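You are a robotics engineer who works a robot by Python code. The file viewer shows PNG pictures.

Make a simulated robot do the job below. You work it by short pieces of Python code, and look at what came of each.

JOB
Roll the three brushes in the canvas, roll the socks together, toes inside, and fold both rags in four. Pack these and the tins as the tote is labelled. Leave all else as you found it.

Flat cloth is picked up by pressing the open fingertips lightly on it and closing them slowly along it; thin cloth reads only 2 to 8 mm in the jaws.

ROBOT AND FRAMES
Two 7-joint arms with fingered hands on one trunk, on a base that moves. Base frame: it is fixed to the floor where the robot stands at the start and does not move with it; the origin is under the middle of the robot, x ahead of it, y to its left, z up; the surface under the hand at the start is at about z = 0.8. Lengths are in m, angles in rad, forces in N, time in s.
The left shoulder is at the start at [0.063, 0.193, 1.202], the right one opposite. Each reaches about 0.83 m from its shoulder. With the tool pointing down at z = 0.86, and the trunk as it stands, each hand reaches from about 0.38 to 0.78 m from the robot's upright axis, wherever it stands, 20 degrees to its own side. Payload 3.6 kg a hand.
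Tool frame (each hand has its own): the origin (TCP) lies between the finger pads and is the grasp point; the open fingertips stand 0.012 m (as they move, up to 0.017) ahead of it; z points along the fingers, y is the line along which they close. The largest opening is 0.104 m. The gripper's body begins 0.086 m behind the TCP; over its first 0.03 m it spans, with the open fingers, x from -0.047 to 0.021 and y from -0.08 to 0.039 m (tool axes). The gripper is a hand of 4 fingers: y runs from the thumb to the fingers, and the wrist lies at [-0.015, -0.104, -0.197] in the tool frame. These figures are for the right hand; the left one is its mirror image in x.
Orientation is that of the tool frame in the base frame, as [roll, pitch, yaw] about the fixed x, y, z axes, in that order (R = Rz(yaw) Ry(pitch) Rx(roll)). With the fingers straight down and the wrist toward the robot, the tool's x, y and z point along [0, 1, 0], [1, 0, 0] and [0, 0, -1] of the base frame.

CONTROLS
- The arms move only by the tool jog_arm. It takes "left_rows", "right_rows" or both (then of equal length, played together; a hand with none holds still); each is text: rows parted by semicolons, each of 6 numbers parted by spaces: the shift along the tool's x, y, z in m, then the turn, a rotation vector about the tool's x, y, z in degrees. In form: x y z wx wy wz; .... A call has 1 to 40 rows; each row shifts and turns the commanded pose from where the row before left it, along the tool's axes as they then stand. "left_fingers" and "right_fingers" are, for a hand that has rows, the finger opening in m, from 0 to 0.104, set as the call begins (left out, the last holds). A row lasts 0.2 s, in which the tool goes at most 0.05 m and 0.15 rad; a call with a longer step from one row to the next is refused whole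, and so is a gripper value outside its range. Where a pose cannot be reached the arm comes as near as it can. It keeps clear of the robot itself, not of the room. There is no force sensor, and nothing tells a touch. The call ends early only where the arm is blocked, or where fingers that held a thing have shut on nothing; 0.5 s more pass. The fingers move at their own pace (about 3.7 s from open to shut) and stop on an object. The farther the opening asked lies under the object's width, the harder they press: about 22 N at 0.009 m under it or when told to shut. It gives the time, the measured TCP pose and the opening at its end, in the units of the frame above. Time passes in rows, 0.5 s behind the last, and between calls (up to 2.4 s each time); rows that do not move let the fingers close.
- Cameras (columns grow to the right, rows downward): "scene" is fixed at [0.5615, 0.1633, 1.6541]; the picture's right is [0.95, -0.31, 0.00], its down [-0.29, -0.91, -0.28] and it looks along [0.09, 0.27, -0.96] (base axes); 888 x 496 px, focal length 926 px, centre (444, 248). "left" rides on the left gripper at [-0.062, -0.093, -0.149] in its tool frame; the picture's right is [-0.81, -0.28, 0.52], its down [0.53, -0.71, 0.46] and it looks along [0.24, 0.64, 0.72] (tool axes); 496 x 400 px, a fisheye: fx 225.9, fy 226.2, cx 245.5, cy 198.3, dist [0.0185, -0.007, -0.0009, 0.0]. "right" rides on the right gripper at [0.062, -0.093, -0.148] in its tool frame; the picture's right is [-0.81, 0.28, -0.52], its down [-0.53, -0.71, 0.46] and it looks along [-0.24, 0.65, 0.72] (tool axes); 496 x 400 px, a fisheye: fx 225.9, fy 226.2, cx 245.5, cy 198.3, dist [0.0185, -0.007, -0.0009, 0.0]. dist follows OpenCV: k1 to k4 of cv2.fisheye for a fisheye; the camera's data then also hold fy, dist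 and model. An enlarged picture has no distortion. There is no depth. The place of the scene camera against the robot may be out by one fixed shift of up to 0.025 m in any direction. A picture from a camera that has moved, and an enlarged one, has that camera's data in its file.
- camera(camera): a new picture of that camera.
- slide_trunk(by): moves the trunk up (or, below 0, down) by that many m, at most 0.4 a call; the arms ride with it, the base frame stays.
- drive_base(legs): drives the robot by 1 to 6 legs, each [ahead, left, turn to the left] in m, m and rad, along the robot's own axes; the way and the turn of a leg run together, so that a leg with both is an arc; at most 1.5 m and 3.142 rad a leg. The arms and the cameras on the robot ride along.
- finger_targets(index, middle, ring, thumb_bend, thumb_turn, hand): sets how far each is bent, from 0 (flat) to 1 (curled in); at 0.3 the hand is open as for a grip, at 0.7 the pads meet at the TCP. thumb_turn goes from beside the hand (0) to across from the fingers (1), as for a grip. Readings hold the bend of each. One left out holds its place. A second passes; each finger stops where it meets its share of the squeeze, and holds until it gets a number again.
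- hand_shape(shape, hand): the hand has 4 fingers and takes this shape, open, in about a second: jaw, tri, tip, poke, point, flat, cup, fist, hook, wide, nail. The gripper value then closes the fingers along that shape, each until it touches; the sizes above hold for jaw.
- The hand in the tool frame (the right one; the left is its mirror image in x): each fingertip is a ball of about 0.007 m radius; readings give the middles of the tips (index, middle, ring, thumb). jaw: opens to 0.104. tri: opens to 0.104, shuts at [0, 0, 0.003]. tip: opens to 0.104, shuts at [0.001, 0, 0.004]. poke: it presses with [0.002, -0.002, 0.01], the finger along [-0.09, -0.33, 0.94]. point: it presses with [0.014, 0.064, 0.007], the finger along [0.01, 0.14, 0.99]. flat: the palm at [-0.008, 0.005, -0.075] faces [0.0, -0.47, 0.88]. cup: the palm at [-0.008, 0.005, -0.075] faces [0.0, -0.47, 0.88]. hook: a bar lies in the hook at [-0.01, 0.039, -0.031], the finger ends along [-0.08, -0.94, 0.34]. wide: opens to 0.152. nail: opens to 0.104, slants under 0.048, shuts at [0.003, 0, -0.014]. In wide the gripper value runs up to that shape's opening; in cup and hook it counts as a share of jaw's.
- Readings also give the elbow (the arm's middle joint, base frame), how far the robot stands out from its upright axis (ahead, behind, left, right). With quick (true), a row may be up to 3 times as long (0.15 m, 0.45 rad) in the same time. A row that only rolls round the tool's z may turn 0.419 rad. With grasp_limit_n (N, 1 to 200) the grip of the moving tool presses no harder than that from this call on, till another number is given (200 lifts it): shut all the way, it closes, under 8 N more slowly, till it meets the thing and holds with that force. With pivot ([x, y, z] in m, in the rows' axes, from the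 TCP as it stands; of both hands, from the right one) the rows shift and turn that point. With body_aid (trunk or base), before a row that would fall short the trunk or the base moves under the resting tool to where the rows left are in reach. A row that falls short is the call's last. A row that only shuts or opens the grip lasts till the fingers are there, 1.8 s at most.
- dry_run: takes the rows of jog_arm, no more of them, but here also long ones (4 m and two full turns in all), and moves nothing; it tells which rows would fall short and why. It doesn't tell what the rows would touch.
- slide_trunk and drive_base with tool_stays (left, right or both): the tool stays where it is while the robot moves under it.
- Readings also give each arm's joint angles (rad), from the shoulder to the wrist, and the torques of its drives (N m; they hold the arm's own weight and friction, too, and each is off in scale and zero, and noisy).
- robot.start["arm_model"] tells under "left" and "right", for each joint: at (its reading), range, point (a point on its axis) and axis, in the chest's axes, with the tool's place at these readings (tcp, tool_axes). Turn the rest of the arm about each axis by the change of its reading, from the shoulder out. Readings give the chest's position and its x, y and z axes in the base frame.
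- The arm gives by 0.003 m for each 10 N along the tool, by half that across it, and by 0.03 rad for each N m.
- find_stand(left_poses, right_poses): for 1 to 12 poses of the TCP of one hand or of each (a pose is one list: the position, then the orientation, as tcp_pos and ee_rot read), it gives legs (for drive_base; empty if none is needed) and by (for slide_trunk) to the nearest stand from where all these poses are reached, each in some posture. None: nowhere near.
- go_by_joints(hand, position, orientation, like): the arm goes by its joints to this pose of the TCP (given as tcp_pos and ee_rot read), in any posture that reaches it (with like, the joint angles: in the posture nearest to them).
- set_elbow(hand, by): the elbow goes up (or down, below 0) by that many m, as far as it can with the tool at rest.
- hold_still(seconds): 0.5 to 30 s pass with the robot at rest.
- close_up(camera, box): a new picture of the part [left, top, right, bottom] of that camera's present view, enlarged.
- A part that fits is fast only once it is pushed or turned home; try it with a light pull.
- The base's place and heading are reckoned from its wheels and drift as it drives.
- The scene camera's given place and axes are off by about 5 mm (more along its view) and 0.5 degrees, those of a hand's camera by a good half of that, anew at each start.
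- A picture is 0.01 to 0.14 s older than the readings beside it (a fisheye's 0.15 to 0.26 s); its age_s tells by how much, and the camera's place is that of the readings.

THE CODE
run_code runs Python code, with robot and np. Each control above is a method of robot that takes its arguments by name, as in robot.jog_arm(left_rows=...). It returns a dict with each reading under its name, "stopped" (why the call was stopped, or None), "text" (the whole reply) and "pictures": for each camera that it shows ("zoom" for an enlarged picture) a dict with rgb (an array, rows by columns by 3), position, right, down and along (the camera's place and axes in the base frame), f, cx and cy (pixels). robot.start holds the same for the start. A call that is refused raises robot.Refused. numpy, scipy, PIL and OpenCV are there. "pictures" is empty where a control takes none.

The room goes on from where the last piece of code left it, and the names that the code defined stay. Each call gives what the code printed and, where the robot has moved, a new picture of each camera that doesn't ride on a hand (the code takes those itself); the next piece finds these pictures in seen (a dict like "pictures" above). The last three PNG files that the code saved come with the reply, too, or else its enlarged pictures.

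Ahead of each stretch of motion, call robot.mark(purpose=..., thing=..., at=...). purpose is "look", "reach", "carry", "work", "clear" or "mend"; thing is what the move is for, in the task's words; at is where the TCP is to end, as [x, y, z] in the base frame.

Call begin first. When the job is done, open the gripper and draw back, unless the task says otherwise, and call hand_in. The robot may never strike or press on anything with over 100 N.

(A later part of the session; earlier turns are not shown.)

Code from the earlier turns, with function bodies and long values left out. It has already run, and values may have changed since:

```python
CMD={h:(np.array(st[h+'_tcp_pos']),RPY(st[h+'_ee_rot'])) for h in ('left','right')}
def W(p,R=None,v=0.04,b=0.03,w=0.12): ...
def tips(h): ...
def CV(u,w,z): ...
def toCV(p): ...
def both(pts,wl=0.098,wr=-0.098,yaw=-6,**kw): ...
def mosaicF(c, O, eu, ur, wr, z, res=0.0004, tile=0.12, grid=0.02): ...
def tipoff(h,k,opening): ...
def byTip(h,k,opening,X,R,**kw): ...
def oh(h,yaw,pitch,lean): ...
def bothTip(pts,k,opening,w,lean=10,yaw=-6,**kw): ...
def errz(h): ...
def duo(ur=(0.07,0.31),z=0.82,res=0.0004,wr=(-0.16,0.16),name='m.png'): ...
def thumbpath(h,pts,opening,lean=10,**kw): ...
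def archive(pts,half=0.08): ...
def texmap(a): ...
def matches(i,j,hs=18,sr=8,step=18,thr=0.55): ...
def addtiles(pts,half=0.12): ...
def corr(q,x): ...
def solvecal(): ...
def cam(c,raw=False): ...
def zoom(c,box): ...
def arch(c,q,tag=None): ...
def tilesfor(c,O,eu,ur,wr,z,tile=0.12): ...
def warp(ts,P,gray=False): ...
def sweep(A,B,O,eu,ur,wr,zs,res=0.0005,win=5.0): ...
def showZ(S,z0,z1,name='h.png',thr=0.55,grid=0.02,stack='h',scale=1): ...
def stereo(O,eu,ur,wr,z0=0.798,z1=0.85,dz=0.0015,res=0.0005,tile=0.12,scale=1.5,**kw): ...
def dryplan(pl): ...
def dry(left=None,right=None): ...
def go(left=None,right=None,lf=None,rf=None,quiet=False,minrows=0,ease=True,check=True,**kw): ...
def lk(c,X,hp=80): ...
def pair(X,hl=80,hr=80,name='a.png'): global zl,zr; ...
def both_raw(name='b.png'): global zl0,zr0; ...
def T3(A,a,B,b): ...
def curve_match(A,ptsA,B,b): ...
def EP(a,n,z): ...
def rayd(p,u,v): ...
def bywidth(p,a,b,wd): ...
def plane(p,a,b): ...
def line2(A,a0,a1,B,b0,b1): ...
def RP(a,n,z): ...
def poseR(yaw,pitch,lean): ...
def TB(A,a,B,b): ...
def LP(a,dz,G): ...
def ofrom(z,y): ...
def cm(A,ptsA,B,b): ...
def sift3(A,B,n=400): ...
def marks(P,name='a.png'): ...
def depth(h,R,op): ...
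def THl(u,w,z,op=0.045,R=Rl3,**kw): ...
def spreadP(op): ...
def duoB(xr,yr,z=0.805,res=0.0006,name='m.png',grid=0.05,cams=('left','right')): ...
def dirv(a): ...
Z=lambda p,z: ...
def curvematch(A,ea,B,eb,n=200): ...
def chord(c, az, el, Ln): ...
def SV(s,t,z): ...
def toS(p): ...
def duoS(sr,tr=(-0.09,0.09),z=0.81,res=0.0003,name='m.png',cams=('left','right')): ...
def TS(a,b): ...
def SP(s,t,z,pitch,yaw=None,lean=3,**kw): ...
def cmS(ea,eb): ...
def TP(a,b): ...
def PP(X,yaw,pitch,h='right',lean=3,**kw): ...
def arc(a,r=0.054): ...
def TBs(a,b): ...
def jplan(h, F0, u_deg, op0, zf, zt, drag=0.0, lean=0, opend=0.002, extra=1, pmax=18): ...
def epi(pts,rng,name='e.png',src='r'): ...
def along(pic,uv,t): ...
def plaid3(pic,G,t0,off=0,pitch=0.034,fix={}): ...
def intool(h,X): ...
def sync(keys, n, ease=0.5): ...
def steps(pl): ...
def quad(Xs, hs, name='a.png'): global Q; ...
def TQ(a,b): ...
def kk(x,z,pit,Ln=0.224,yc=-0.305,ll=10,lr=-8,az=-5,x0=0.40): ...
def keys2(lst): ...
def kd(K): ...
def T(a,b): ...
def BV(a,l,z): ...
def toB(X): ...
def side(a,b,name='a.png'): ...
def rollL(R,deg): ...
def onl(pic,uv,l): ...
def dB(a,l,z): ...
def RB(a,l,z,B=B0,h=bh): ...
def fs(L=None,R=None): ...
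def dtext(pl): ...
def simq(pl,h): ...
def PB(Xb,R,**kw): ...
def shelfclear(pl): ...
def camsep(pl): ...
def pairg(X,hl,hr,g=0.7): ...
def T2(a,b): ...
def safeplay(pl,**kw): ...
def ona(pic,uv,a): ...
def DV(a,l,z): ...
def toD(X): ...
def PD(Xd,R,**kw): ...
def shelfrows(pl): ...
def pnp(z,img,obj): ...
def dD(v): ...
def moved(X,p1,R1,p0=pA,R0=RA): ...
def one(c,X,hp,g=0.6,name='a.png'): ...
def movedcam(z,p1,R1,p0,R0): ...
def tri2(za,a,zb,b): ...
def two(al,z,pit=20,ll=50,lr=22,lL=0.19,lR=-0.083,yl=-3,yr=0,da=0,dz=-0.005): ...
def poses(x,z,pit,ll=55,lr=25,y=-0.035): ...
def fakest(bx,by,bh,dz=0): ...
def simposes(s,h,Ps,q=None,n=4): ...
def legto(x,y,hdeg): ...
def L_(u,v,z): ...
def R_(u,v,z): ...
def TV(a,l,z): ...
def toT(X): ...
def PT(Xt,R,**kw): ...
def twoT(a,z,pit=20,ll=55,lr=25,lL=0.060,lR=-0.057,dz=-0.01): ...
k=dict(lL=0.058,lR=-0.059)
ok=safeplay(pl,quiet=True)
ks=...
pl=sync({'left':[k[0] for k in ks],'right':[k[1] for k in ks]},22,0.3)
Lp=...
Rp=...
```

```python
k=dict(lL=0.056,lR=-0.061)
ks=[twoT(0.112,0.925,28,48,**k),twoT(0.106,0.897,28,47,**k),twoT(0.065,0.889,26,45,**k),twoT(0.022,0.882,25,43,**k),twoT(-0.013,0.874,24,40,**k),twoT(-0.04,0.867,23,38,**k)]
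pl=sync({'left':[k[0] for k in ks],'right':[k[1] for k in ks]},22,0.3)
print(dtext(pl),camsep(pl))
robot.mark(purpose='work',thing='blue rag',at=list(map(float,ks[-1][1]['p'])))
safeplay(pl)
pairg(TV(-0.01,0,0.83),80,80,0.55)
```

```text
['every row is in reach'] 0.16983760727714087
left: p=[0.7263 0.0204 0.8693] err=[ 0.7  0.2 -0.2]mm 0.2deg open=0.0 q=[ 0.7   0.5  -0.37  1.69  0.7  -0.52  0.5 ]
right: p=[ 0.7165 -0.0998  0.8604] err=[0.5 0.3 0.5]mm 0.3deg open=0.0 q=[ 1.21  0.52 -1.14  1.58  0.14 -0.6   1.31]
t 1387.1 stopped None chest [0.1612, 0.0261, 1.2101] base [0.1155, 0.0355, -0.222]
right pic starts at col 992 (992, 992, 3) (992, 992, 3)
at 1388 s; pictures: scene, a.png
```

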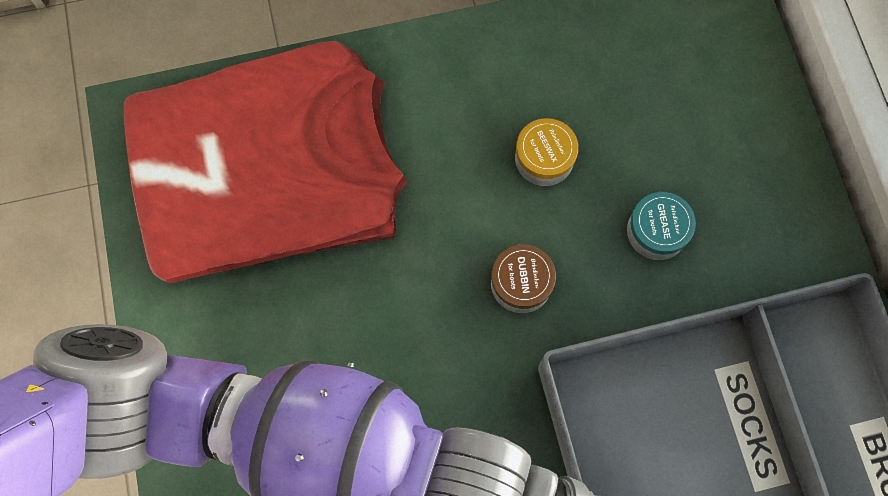

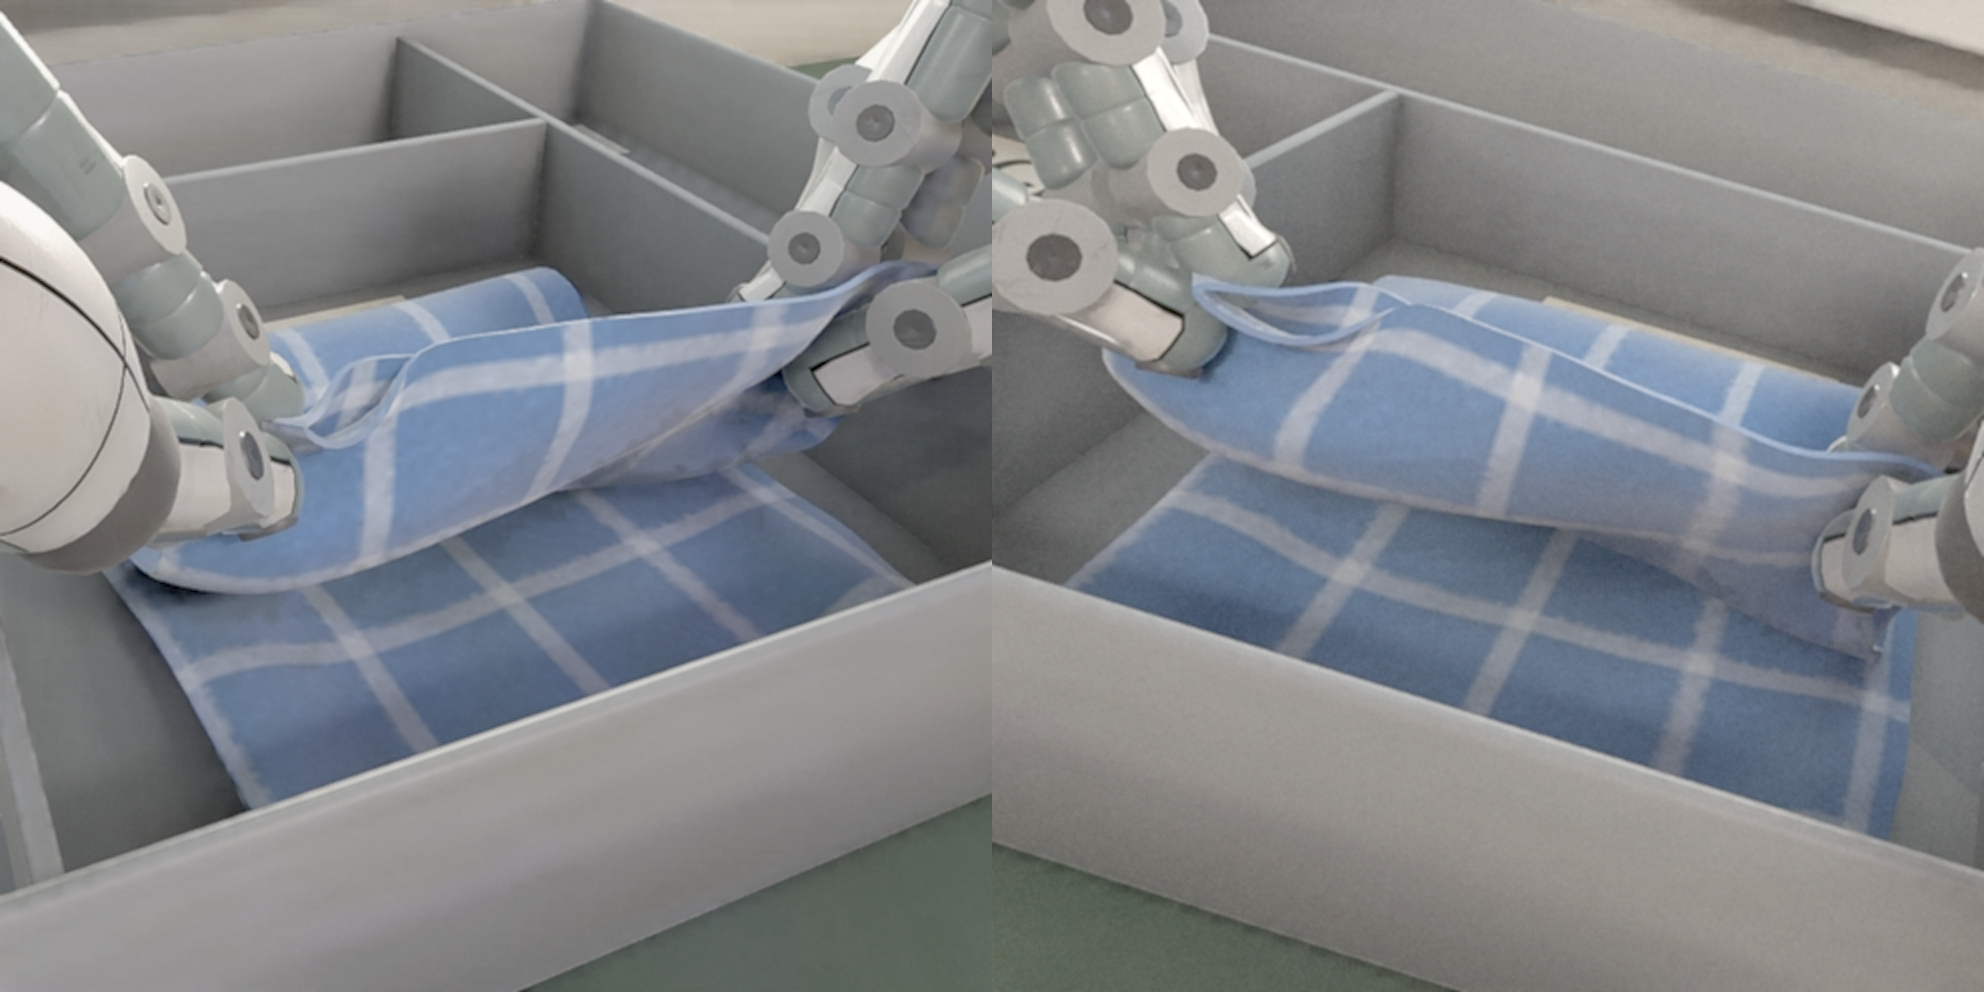

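```python
ks=[twoT(-0.044,0.871,22,38,lL=0.055,lR=-0.060),twoT(-0.055,0.877,22,37,lL=0.058,lR=-0.063),twoT(-0.085,0.893,21,34,lL=0.068,lR=-0.073),twoT(-0.11,0.93,18,28,lL=0.08,lR=-0.085)]
pl=sync({'left':[k[0] for k in ks],'right':[k[1] for k in ks]},14,0.3)
robot.mark(purpose='clear',thing='blue rag',at=list(map(float,ks[-1][1]['p'])))
safeplay(pl,lf=0.03,rf=0.03)
pairg(TV(-0.01,0,0.82),70,70,0.55)
```

```text
left: p=[0.6575 0.0482 0.9338] err=[-0.2 -0.8  0.9]mm 0.2deg open=0.0319 q=[ 0.59  0.53 -0.24  2.17  0.44 -1.05  0.74]
right: p=[ 0.6447 -0.119   0.9231] err=[ 0.1 -0.3  0.1]mm 0.2deg open=0.0311 q=[ 1.25  0.75 -1.12  1.99  0.34 -0.84  1.32]
t 1391.9 stopped None chest [0.1613, 0.0258, 1.2093] base [0.1155, 0.0355, -0.222]
right pic starts at col 992 (992, 992, 3) (992, 992, 3)
at 1392 s; pictures: scene, a.png
```

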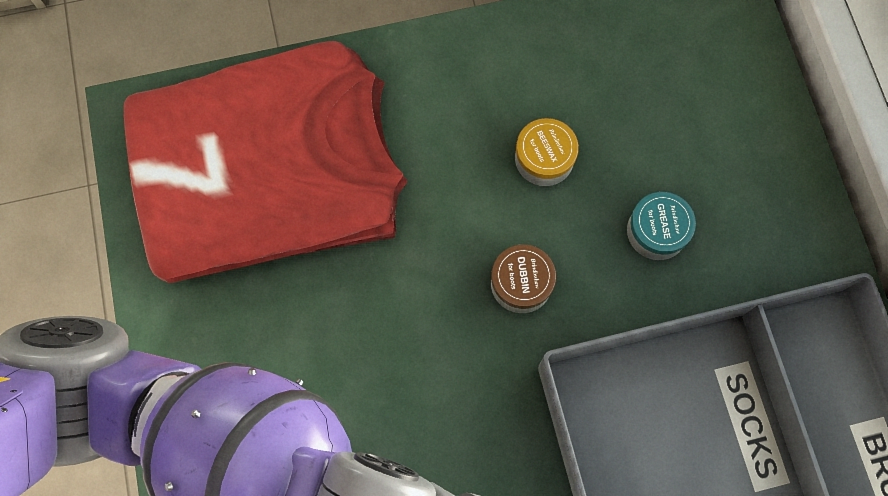

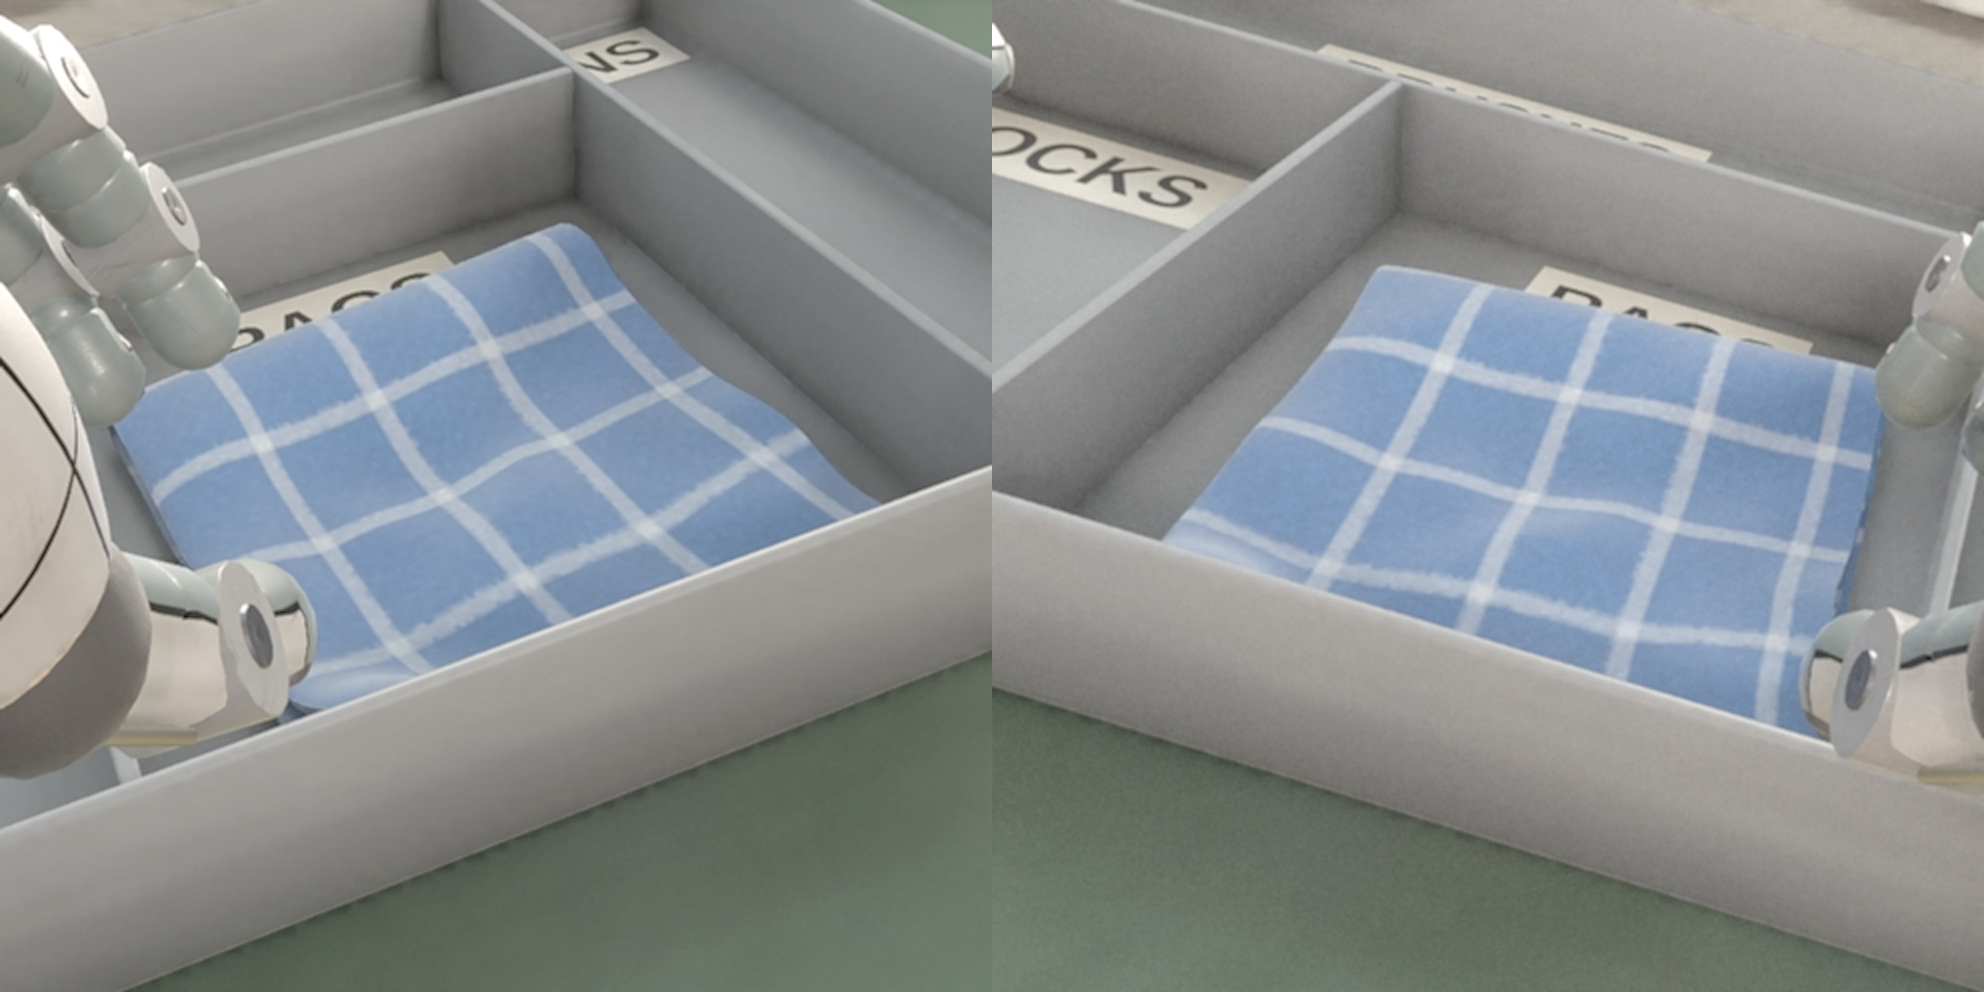

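```python
both_raw()
for yaw in (-100,80):
    R=oh('right',yaw,0,0)
    pl=sync({'right':[W([0.60,-0.28,0.97],oh('right',(yaw-7)/2,8,10)),W([0.585,-0.42,0.92],R),W([0.585,-0.42,0.815],R)]},24)
    print(yaw,dtext(pl)); print(simq(pl,'right')[[15,23]].round(2))
```

```text
-100 ['every row is in reach']
[[ 1.49  0.73 -1.06  1.47  0.59 -1.99  1.98  0.    0.  ]
 [ 1.37  0.66 -1.11  1.31  0.52 -1.78  2.04  0.    0.  ]]
80 ['every row is in reach']
[[ 1.69  0.79 -1.19  0.75  1.95 -1.59 -1.71  0.    0.  ]
 [ 1.62  0.54 -1.21  0.24  1.93 -1.55 -2.04  0.09  0.  ]]
at 1392 s; pictures: scene, b.png
```

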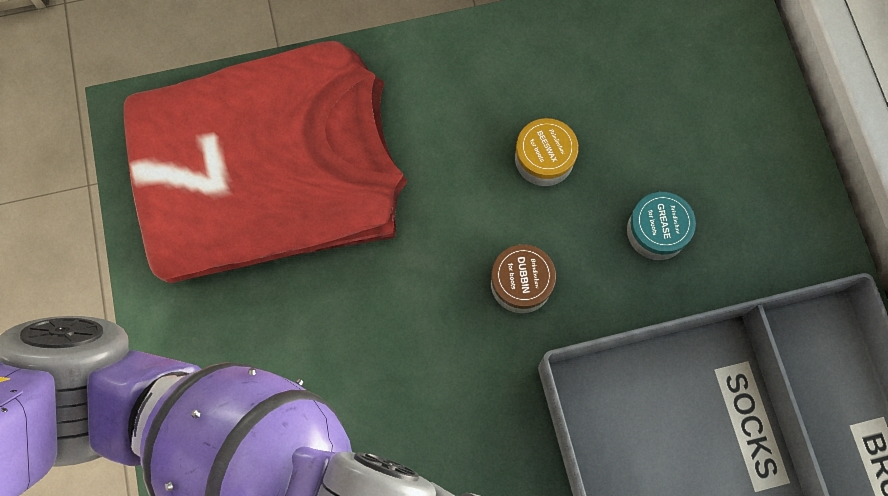

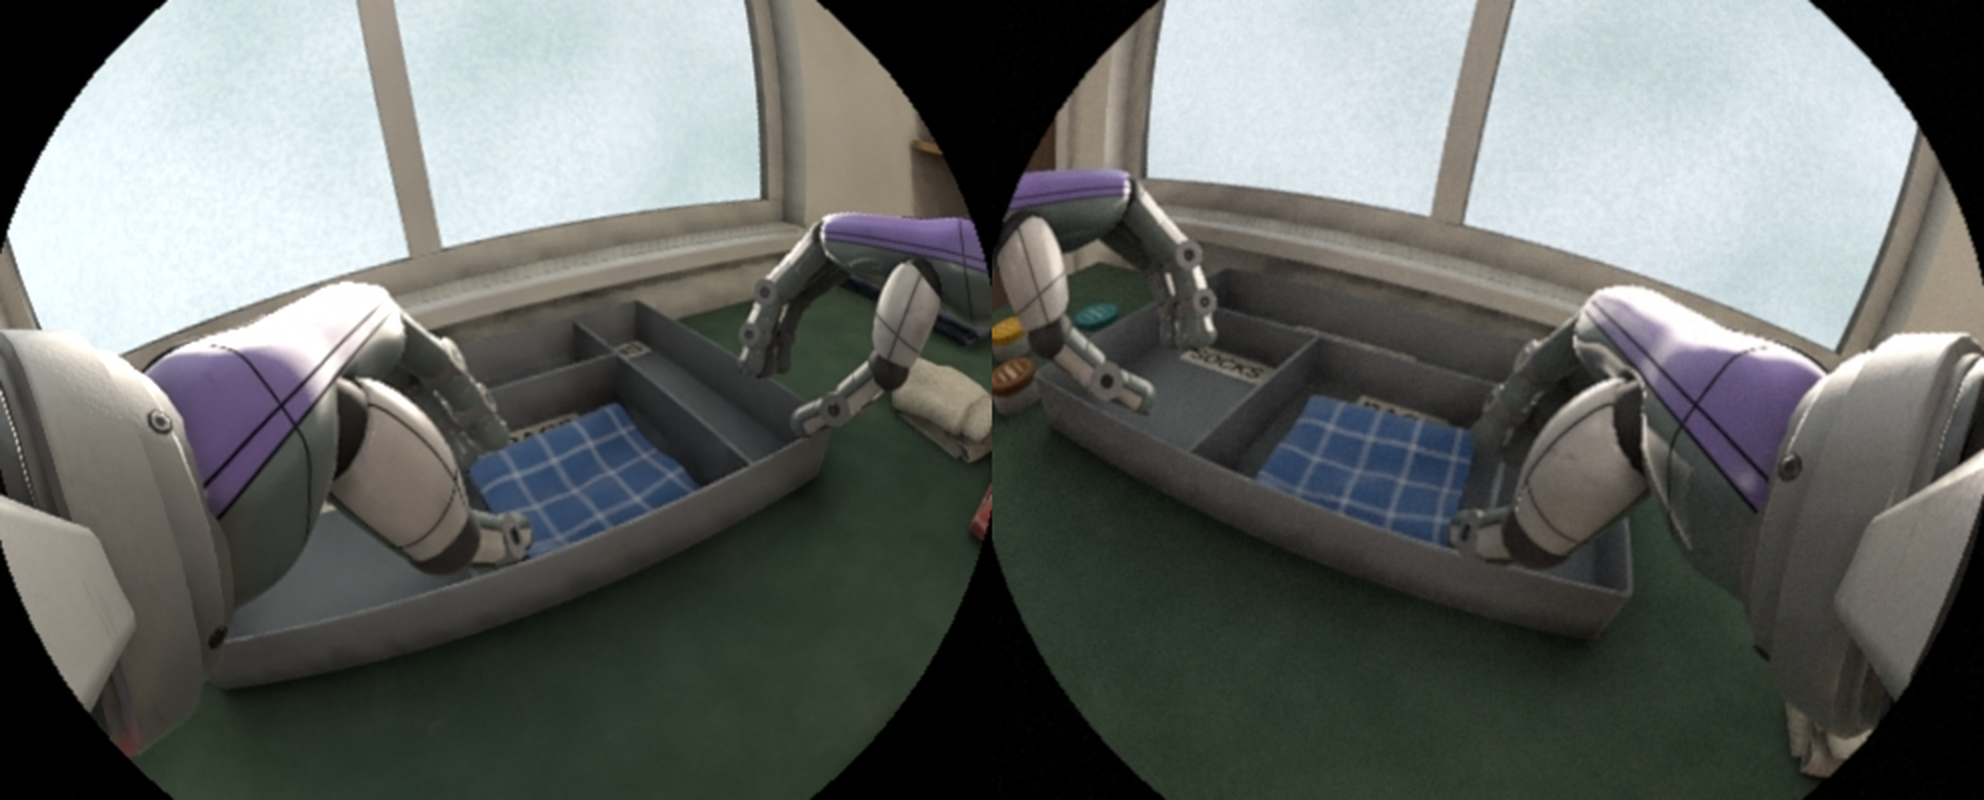

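```python
Rs=oh('right',-98,8,0)
pl=sync({'right':[W([0.62,-0.25,0.945],oh('right',-50,14,14)),W([0.59,-0.395,0.91],Rs)]},16)
print(dtext(pl)); print(simq(pl,'right')[-1].round(2))
robot.mark(purpose='reach',thing='socks',at=[0.585,-0.42,0.815])
safeplay(pl,rf=0.104)
pairg(np.array([0.585,-0.42,0.825]),42,85,0.7)
```

```text
['every row is in reach']
[ 1.65  0.69 -1.38  1.49  0.67 -2.    2.15  0.    0.  ]
left: p=[0.6575 0.0481 0.9339] err=[-0.2 -0.9  1. ]mm 0.2deg open=0.0319 q=[ 0.59  0.53 -0.24  2.17  0.44 -1.05  0.74]
right: p=[ 0.5905 -0.3954  0.9106] err=[ 0.5 -0.4  0.6]mm 0.2deg open=0.1021 q=[ 1.63  0.68 -1.33  1.49  0.63 -2.01  2.12]
t 1395.6 stopped None chest [0.1614, 0.0258, 1.209] base [0.1155, 0.0355, -0.222]
right pic starts at col 992 (992, 992, 3) (992, 992, 3)
at 1396 s; pictures: scene, a.png
```

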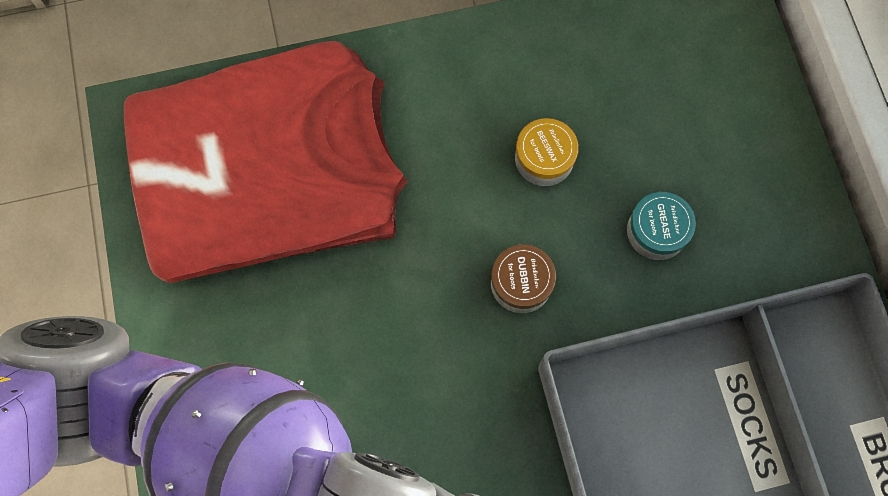

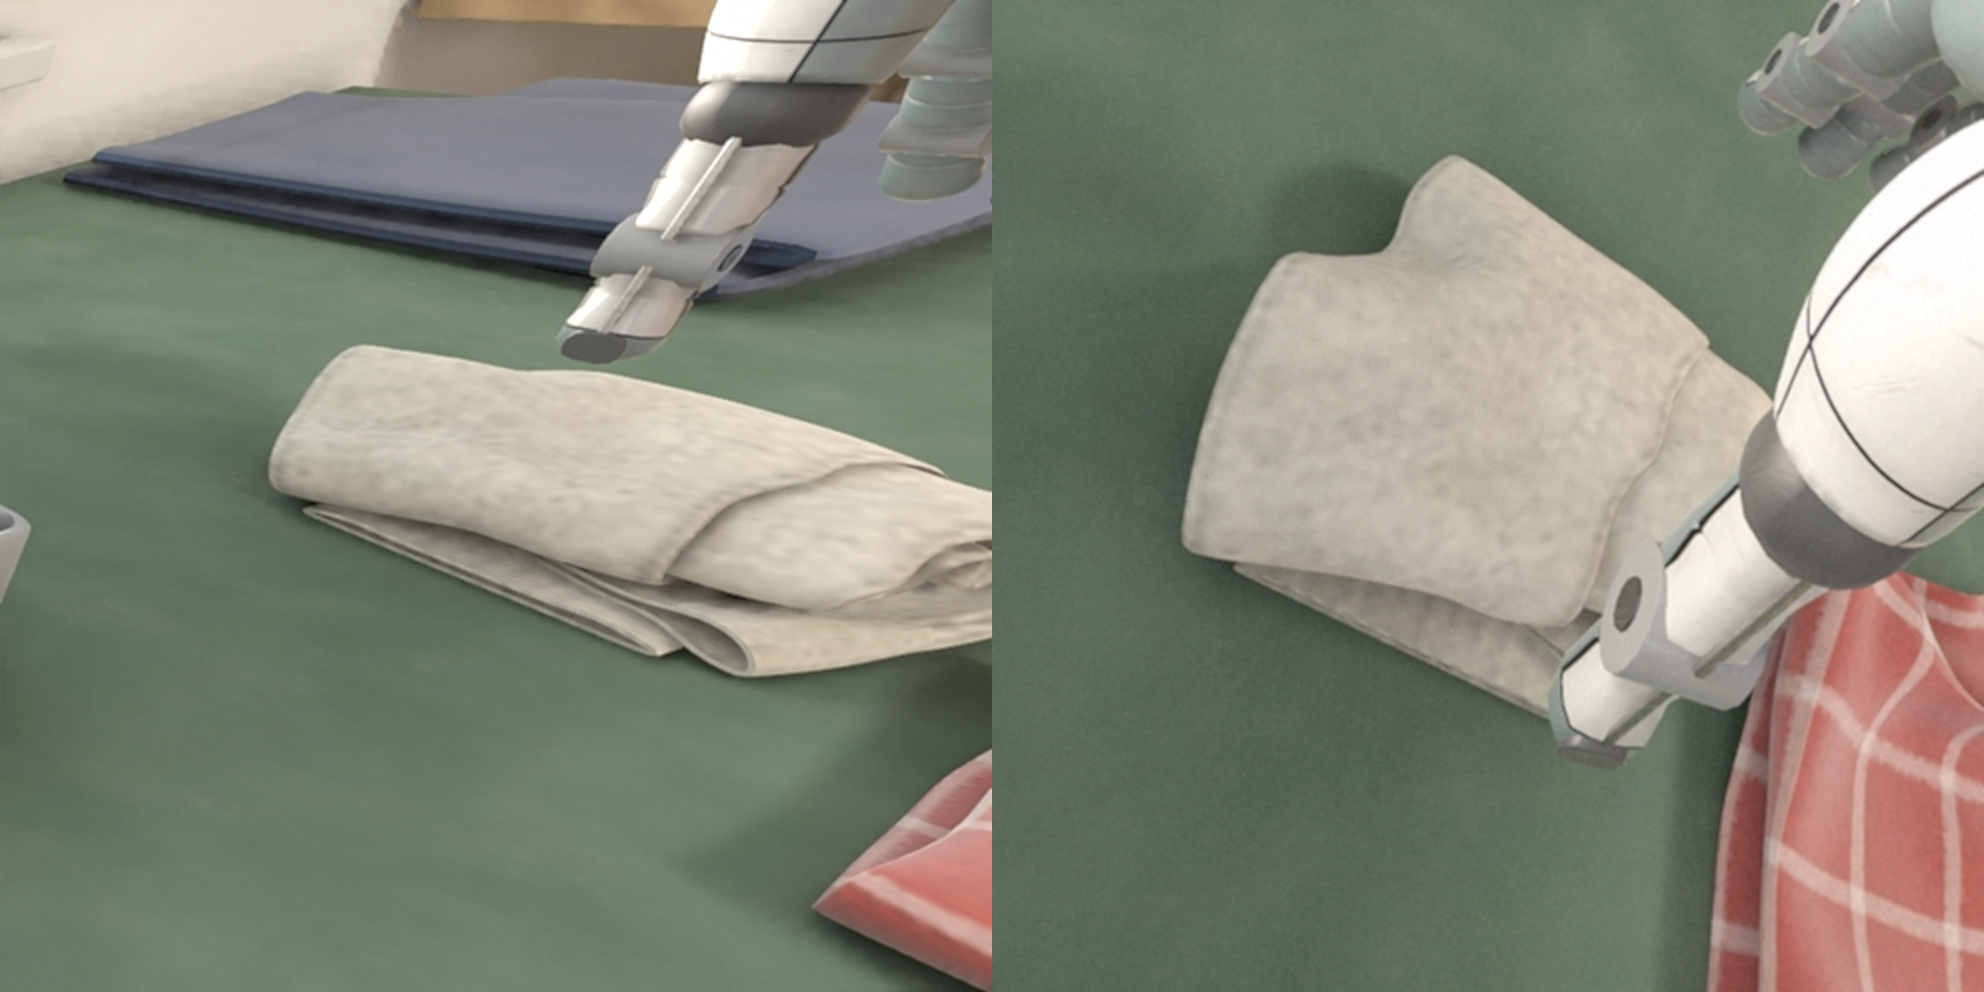

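```python
for nm,a,b in (('cuff far',(303,511),(1233,568)),('outer farL',(273,485),(1185,548)),('outer nearL',(668,580),(1572,622)),('top far',(355,346),(1290,256))):
    X,e=TBs(a,b); print(nm,np.round(X,4),np.round(e[0],4))
print('cuffs',L_(660,657,0.803),L_(752,676,0.803),R_(1548,715,0.804))
for z in (0.815,0.825,0.835): print(z,R_(1455,156,z),R_(1580,245,z),R_(1708,345,z),R_(1770,400,z),'left',R_(1400,582,z))
print(np.round(tips('right'),4))
```

```text
cuff far [ 0.6399 -0.3711  0.8044] 0.0014
outer farL [ 0.6505 -0.3702  0.8106] 0.0009
outer nearL [ 0.5682 -0.376   0.8205] 0.0016
top far [ 0.6607 -0.4154  0.851 ] 0.0029
cuffs [ 0.5598 -0.362   0.803 ] [ 0.5466 -0.3694  0.803 ] [ 0.5608 -0.3618  0.804 ]
0.815 [ 0.6269 -0.492   0.815 ] [ 0.5835 -0.4821  0.815 ] [ 0.5362 -0.4683  0.815 ] [ 0.5124 -0.4591  0.815 ] left [ 0.6062 -0.3756  0.815 ]
0.825 [ 0.6288 -0.4834  0.825 ] [ 0.5872 -0.4738  0.825 ] [ 0.5419 -0.4606  0.825 ] [ 0.5191 -0.4519  0.825 ] left [ 0.6089 -0.3719  0.825 ]
0.835 [ 0.6306 -0.4747  0.835 ] [ 0.5909 -0.4656  0.835 ] [ 0.5476 -0.453   0.835 ] [ 0.5259 -0.4447  0.835 ] left [ 0.6116 -0.3683  0.835 ]
[[ 0.5882 -0.4547  0.9155]
 [ 0.5716 -0.4518  0.9144]
 [ 0.5551 -0.4506  0.9186]
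 [ 0.598  -0.337   0.9003]]
at 1396 s; pictures: none, as the robot has not moved
```

```python
Rs=oh('right',-98,-3.5,0)
c=np.array([0.590,-0.4255,0.8205])
pl=sync({'right':[W(c+[0,0.002,0.04],oh('right',-98,1,0)),W(c,Rs)]},9)
print(dtext(pl)); print(simq(pl,'right')[-1].round(2))
robot.mark(purpose='reach',thing='socks',at=list(map(float,c)))
if safeplay(pl):
    print(np.round(tips('right'),4))
pairg(np.array([0.585,-0.42,0.825]),42,95,0.7)
```

```text
['every row is in reach']
[ 1.49  0.73 -1.29  1.3   0.7  -1.67  2.06  0.    0.  ]
left: p=[0.6575 0.0481 0.9338] err=[-0.2 -0.9  0.9]mm 0.2deg open=0.0319 q=[ 0.59  0.53 -0.24  2.17  0.44 -1.05  0.74]
right: p=[ 0.5905 -0.4256  0.8201] err=[ 0.5 -0.1 -0.4]mm 0.2deg open=0.1021 q=[ 1.49  0.72 -1.29  1.29  0.7  -1.67  2.05]
t 1397.8 stopped None chest [0.1612, 0.0258, 1.2096] base [0.1155, 0.0355, -0.222]
[[ 0.5881 -0.4847  0.8132]
 [ 0.5714 -0.4815  0.8122]
 [ 0.5548 -0.4811  0.8161]
 [ 0.5983 -0.3664  0.8217]]
right pic starts at col 992 (992, 992, 3) (992, 992, 3)
at 1398 s; pictures: scene, a.png
```

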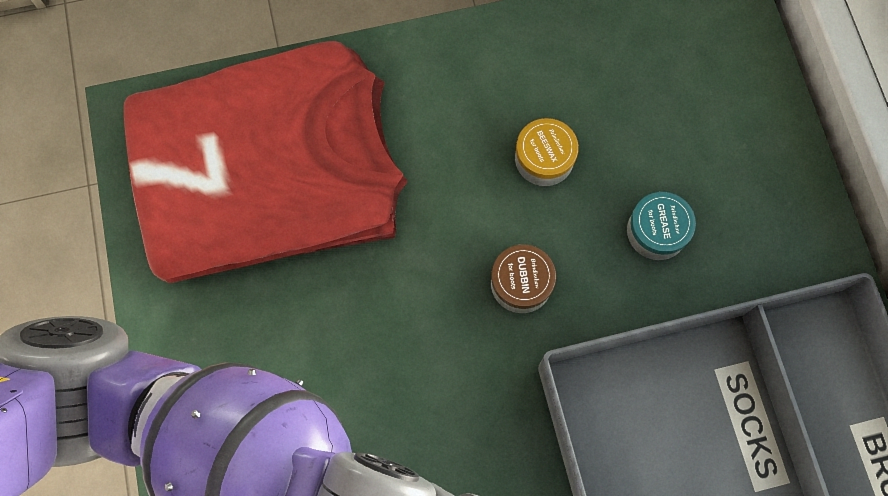

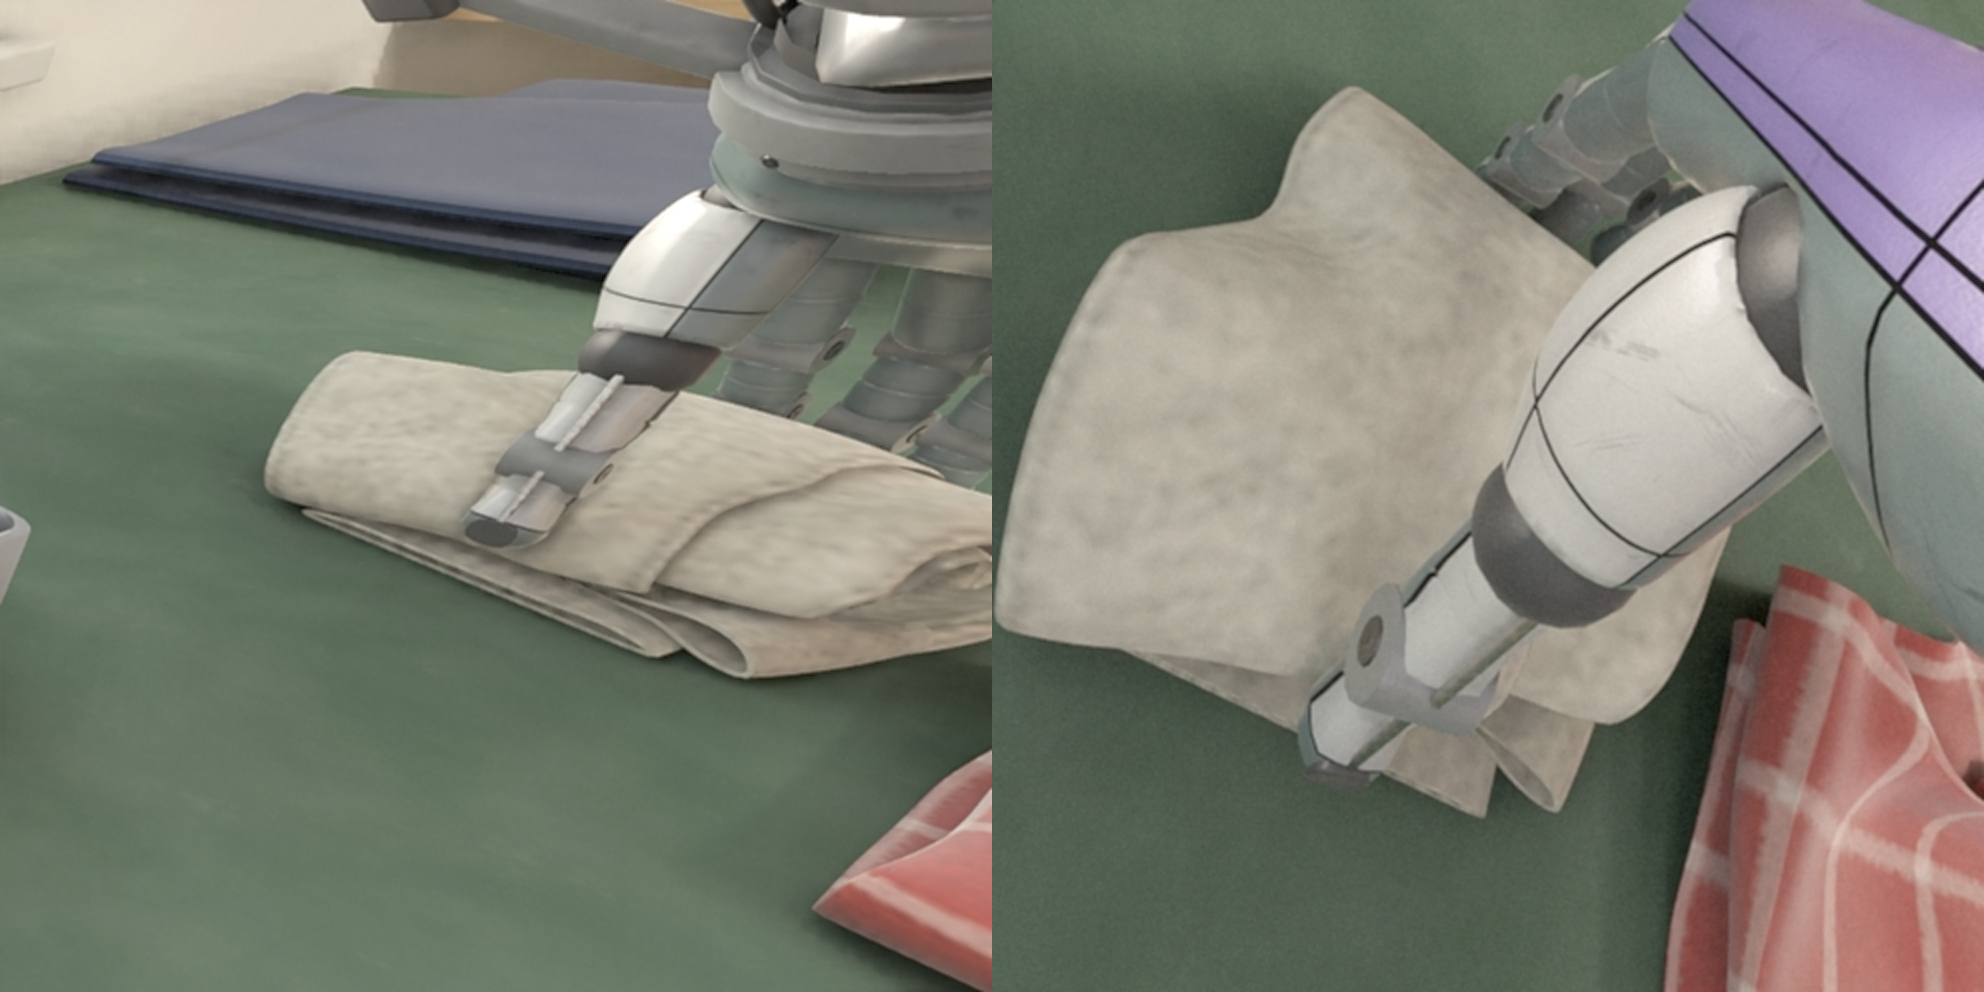

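```python
Rs=oh('right',-98,-1,0)
c=np.array([0.590,-0.4235,0.8185])
pl=sync({'right':[W(c,Rs)]},2); safeplay(pl,quiet=True)
pl={'right':[CMD['right']]*9}
safeplay(pl,rf=0.055,grasp_limit_n=8)
print(np.round(tips('right'),4))
pairg(np.array([0.585,-0.42,0.825]),42,95,0.7)
```

```text
left: p=[0.6575 0.048  0.9339] err=[-0.2 -1.   1. ]mm 0.2deg open=0.0319 q=[ 0.59  0.53 -0.24  2.17  0.44 -1.05  0.74]
right: p=[ 0.5906 -0.4237  0.8186] err=[ 0.6 -0.2  0.1]mm 0.2deg open=0.0363 q=[ 1.49  0.7  -1.31  1.3   0.67 -1.69  2.08]
t 1402.1 stopped None chest [0.1612, 0.0258, 1.2096] base [0.1155, 0.0355, -0.222]
[[ 0.5918 -0.4512  0.8135]
 [ 0.576  -0.4465  0.8148]
 [ 0.5612 -0.4407  0.8182]
 [ 0.5944 -0.3971  0.8158]]
right pic starts at col 992 (992, 992, 3) (992, 992, 3)
at 1402 s; pictures: scene, a.png
```

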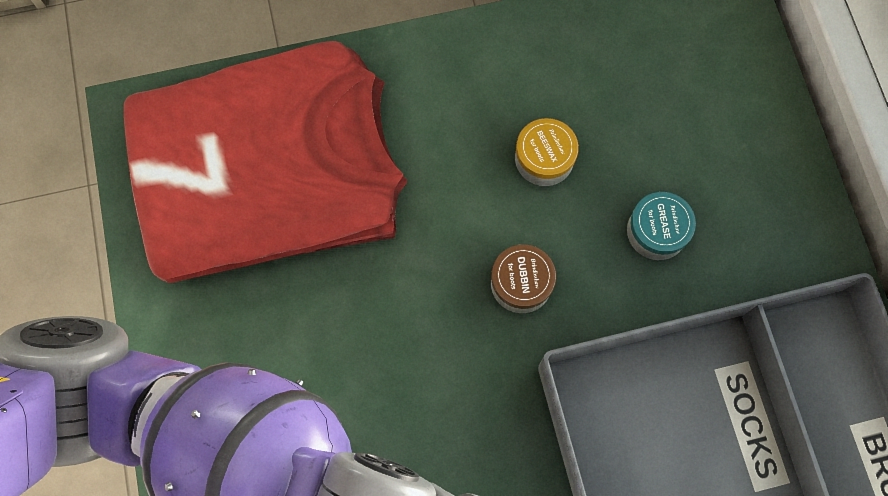

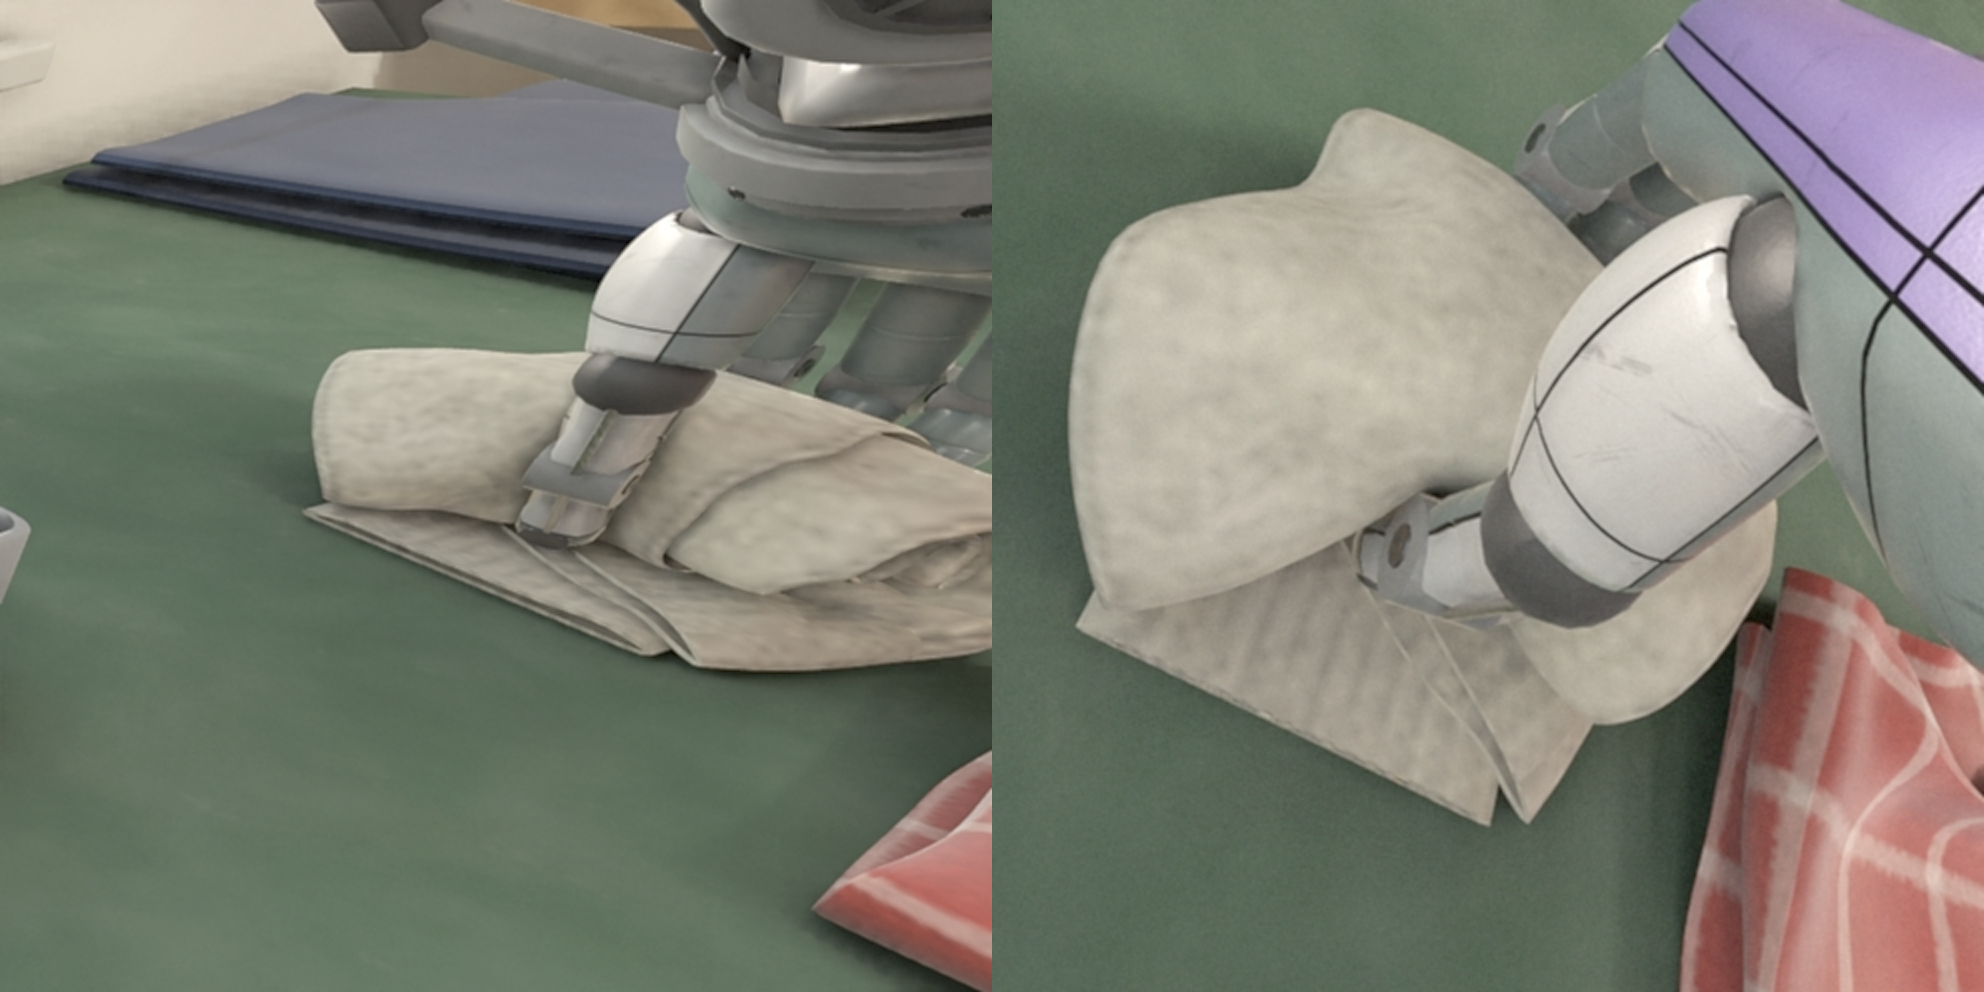

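```python
safeplay({'right':[CMD['right']]*4},rf=0.03,grasp_limit_n=6)
robot.mark(purpose='carry',thing='socks',at=list(map(float,TV(0,0.195,0.83))))
pl=sync({'right':[W(c+[0,0.004,0.035],oh('right',-98,2,0))]},6)
safeplay(pl)
pairg(np.array([0.585,-0.42,0.835]),42,95,0.7)
```

```text
left: p=[0.6575 0.048  0.9339] err=[-0.2 -1.   1. ]mm 0.2deg open=0.0319 q=[ 0.59  0.53 -0.24  2.17  0.44 -1.05  0.74]
right: p=[ 0.5906 -0.4237  0.8186] err=[ 0.6 -0.2  0.1]mm 0.2deg open=0.0265 q=[ 1.49  0.7  -1.31  1.3   0.67 -1.69  2.08]
t 1403.4 stopped None chest [0.1612, 0.0258, 1.2096] base [0.1155, 0.0355, -0.222]
left: p=[0.6575 0.0481 0.9338] err=[-0.2 -0.9  0.9]mm 0.2deg open=0.0319 q=[ 0.59  0.53 -0.24  2.17  0.44 -1.05  0.74]
right: p=[ 0.5909 -0.4195  0.8532] err=[ 0.9  0.  -0.3]mm 0.1deg open=0.0258 q=[ 1.53  0.71 -1.3   1.37  0.65 -1.8   2.08]
t 1405.0 stopped None chest [0.1612, 0.0259, 1.2096] base [0.1155, 0.0355, -0.222]
right pic starts at col 992 (992, 992, 3) (992, 992, 3)
at 1405 s; pictures: scene, a.png
```

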